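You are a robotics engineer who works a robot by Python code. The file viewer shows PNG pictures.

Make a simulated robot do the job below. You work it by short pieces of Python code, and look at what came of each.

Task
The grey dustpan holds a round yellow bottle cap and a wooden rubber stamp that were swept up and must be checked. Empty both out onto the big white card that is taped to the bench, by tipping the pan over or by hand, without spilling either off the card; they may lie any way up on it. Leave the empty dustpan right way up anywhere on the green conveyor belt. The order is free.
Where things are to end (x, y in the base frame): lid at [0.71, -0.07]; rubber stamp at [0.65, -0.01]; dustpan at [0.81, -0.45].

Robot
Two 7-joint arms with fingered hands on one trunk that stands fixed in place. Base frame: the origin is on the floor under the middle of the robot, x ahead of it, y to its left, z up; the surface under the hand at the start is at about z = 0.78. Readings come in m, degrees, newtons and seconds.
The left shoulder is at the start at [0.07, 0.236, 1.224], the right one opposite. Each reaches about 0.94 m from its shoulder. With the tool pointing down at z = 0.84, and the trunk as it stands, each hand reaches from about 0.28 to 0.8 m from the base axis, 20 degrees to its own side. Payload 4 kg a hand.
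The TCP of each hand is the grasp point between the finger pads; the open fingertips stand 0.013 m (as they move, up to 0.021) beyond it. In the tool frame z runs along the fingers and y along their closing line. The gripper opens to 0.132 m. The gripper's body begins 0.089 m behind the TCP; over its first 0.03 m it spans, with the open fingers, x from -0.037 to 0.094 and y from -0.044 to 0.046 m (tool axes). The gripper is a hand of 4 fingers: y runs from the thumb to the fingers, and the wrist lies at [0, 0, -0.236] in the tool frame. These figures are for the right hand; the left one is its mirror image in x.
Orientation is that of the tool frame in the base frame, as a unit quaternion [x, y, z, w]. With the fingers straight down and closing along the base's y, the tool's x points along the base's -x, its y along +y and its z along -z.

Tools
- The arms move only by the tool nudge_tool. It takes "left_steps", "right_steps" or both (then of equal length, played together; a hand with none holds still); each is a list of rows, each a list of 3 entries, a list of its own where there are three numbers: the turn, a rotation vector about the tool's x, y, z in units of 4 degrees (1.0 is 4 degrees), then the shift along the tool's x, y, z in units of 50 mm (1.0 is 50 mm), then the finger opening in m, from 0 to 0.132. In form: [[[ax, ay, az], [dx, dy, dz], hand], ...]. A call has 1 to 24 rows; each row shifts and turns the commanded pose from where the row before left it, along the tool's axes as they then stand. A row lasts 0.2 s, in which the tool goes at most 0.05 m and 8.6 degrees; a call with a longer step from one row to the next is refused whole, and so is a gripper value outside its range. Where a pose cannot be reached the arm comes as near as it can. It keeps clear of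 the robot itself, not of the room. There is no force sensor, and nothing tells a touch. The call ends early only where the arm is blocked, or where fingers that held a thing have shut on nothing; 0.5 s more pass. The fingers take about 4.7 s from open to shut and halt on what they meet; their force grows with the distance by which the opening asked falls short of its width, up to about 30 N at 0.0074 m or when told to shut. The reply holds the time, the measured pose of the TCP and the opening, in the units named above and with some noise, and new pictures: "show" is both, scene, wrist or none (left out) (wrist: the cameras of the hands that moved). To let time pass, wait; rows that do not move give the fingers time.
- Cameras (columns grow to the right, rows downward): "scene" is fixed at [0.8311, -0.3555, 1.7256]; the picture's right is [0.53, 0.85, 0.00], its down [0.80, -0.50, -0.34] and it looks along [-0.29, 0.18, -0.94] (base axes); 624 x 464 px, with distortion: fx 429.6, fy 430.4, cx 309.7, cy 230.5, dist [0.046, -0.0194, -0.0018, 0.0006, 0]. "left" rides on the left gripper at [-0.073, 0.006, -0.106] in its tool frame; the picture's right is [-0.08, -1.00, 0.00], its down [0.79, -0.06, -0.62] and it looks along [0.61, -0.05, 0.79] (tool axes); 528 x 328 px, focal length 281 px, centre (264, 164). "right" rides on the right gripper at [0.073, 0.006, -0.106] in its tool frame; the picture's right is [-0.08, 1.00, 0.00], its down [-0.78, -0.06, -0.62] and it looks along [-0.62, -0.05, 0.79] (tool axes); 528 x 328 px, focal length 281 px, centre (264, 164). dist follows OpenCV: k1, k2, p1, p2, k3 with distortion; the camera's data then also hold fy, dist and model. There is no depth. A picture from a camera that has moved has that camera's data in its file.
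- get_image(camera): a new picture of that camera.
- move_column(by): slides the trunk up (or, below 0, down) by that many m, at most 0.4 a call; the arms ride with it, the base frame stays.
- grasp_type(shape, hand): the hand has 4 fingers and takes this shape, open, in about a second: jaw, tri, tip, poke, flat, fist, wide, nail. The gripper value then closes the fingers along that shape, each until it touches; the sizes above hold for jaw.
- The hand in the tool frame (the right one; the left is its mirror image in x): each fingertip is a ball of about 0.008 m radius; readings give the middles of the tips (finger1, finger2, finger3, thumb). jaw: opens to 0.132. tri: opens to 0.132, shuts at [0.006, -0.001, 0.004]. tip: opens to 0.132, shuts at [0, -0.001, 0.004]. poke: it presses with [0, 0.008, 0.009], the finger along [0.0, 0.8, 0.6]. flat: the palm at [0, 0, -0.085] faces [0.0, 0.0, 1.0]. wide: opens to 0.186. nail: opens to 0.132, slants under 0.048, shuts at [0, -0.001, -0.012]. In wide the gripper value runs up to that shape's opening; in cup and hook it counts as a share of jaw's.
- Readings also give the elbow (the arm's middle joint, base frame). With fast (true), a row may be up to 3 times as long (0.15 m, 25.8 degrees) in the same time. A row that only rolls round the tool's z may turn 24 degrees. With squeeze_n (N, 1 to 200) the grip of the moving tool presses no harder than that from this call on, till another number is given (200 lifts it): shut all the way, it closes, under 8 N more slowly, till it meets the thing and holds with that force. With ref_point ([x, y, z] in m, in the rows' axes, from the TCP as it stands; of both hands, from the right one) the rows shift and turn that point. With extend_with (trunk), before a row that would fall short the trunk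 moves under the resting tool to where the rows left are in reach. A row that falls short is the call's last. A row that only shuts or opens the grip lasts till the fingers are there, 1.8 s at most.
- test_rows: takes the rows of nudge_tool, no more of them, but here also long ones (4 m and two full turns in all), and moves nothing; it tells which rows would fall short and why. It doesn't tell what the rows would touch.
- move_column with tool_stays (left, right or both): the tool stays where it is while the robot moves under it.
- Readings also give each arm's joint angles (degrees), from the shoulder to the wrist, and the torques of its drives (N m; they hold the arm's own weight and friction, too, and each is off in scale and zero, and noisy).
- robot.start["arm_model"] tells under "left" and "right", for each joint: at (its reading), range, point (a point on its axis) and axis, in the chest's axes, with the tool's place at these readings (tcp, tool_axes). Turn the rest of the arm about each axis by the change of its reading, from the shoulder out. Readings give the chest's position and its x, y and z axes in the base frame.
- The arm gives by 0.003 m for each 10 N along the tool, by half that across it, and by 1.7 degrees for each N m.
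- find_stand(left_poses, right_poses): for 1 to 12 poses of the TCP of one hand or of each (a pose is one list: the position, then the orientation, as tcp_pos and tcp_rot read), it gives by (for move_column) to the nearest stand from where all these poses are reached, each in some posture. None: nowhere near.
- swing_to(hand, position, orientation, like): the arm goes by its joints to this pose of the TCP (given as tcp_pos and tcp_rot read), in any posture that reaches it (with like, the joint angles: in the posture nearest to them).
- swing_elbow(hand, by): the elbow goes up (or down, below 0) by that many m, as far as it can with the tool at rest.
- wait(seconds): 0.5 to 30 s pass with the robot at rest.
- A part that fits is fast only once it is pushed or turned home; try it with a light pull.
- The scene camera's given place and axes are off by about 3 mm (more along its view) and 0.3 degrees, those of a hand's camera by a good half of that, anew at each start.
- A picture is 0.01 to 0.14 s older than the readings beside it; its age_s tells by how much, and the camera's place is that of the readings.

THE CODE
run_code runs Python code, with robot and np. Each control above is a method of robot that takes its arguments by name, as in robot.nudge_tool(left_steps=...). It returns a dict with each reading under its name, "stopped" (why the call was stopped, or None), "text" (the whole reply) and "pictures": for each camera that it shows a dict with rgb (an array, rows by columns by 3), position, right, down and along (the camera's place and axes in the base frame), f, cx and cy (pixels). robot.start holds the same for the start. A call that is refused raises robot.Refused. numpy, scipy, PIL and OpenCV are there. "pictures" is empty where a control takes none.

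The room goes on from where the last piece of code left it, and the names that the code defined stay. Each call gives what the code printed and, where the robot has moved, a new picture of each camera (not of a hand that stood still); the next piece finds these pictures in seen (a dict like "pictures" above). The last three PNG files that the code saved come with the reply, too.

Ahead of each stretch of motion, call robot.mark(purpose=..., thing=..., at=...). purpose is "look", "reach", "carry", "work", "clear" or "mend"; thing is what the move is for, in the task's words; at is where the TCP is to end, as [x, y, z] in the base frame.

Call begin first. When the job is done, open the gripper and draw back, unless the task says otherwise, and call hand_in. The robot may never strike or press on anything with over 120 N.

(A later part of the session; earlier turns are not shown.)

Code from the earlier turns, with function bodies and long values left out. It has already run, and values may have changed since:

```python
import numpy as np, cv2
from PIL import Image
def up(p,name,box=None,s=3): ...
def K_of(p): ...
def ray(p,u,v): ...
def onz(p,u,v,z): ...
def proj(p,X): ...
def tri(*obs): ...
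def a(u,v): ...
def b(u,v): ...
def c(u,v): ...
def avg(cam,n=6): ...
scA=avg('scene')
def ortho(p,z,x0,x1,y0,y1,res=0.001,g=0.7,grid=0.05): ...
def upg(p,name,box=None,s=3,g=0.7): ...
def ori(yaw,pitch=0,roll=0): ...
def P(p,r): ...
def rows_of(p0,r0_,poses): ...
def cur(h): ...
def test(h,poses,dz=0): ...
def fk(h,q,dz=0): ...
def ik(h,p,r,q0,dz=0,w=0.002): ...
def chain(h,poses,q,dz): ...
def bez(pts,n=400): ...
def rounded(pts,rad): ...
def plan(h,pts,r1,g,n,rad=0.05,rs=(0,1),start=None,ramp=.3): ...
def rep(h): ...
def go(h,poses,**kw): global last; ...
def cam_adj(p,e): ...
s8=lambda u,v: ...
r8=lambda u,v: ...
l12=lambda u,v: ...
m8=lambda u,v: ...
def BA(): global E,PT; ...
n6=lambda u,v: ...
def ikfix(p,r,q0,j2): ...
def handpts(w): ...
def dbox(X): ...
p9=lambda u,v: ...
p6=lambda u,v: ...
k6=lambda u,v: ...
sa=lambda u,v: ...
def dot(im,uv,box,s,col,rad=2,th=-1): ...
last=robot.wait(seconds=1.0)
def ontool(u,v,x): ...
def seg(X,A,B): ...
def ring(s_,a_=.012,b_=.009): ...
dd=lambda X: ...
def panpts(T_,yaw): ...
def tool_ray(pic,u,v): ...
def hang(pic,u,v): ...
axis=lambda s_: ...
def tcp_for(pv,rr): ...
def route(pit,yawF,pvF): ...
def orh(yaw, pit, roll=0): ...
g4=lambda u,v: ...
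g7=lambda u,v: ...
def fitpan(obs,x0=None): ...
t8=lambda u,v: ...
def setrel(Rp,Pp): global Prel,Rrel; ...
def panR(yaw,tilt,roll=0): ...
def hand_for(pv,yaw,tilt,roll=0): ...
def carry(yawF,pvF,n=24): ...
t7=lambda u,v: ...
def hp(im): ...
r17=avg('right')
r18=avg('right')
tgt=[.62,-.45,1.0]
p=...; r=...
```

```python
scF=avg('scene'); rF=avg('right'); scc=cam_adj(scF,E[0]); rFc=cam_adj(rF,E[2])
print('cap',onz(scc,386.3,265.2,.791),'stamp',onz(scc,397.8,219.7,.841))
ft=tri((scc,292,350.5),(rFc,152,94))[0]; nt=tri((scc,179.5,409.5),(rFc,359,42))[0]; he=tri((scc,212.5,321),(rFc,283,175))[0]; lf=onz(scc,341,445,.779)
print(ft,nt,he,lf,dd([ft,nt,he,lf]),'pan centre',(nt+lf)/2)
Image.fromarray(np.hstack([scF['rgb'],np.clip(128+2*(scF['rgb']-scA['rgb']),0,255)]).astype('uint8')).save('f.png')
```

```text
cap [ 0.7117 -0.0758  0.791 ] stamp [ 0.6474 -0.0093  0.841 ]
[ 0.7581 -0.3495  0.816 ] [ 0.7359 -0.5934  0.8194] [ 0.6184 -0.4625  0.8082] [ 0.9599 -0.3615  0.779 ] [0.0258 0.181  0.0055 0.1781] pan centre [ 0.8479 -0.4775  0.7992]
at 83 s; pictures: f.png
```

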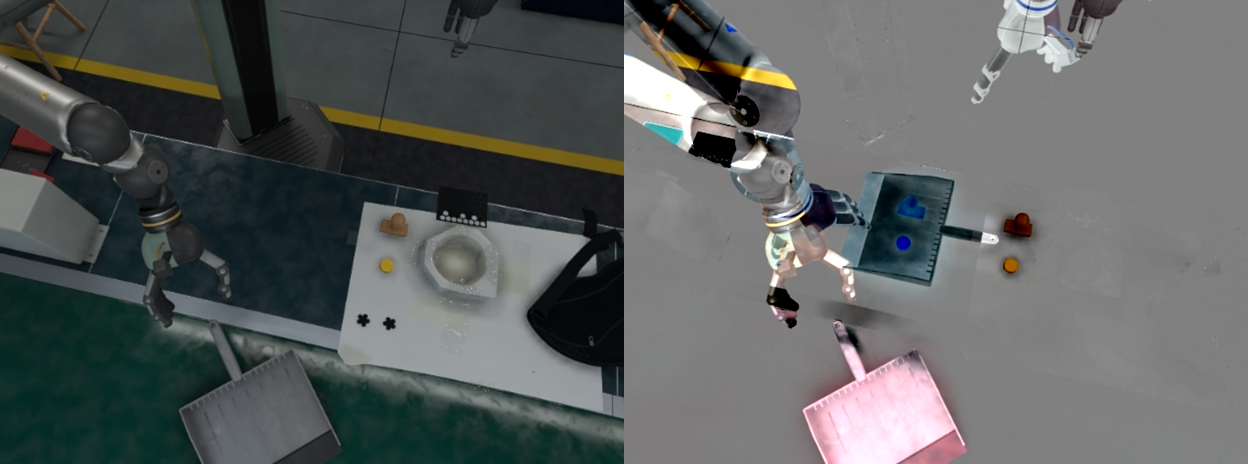

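Request:
hand_in()

```text
Handed in.
```

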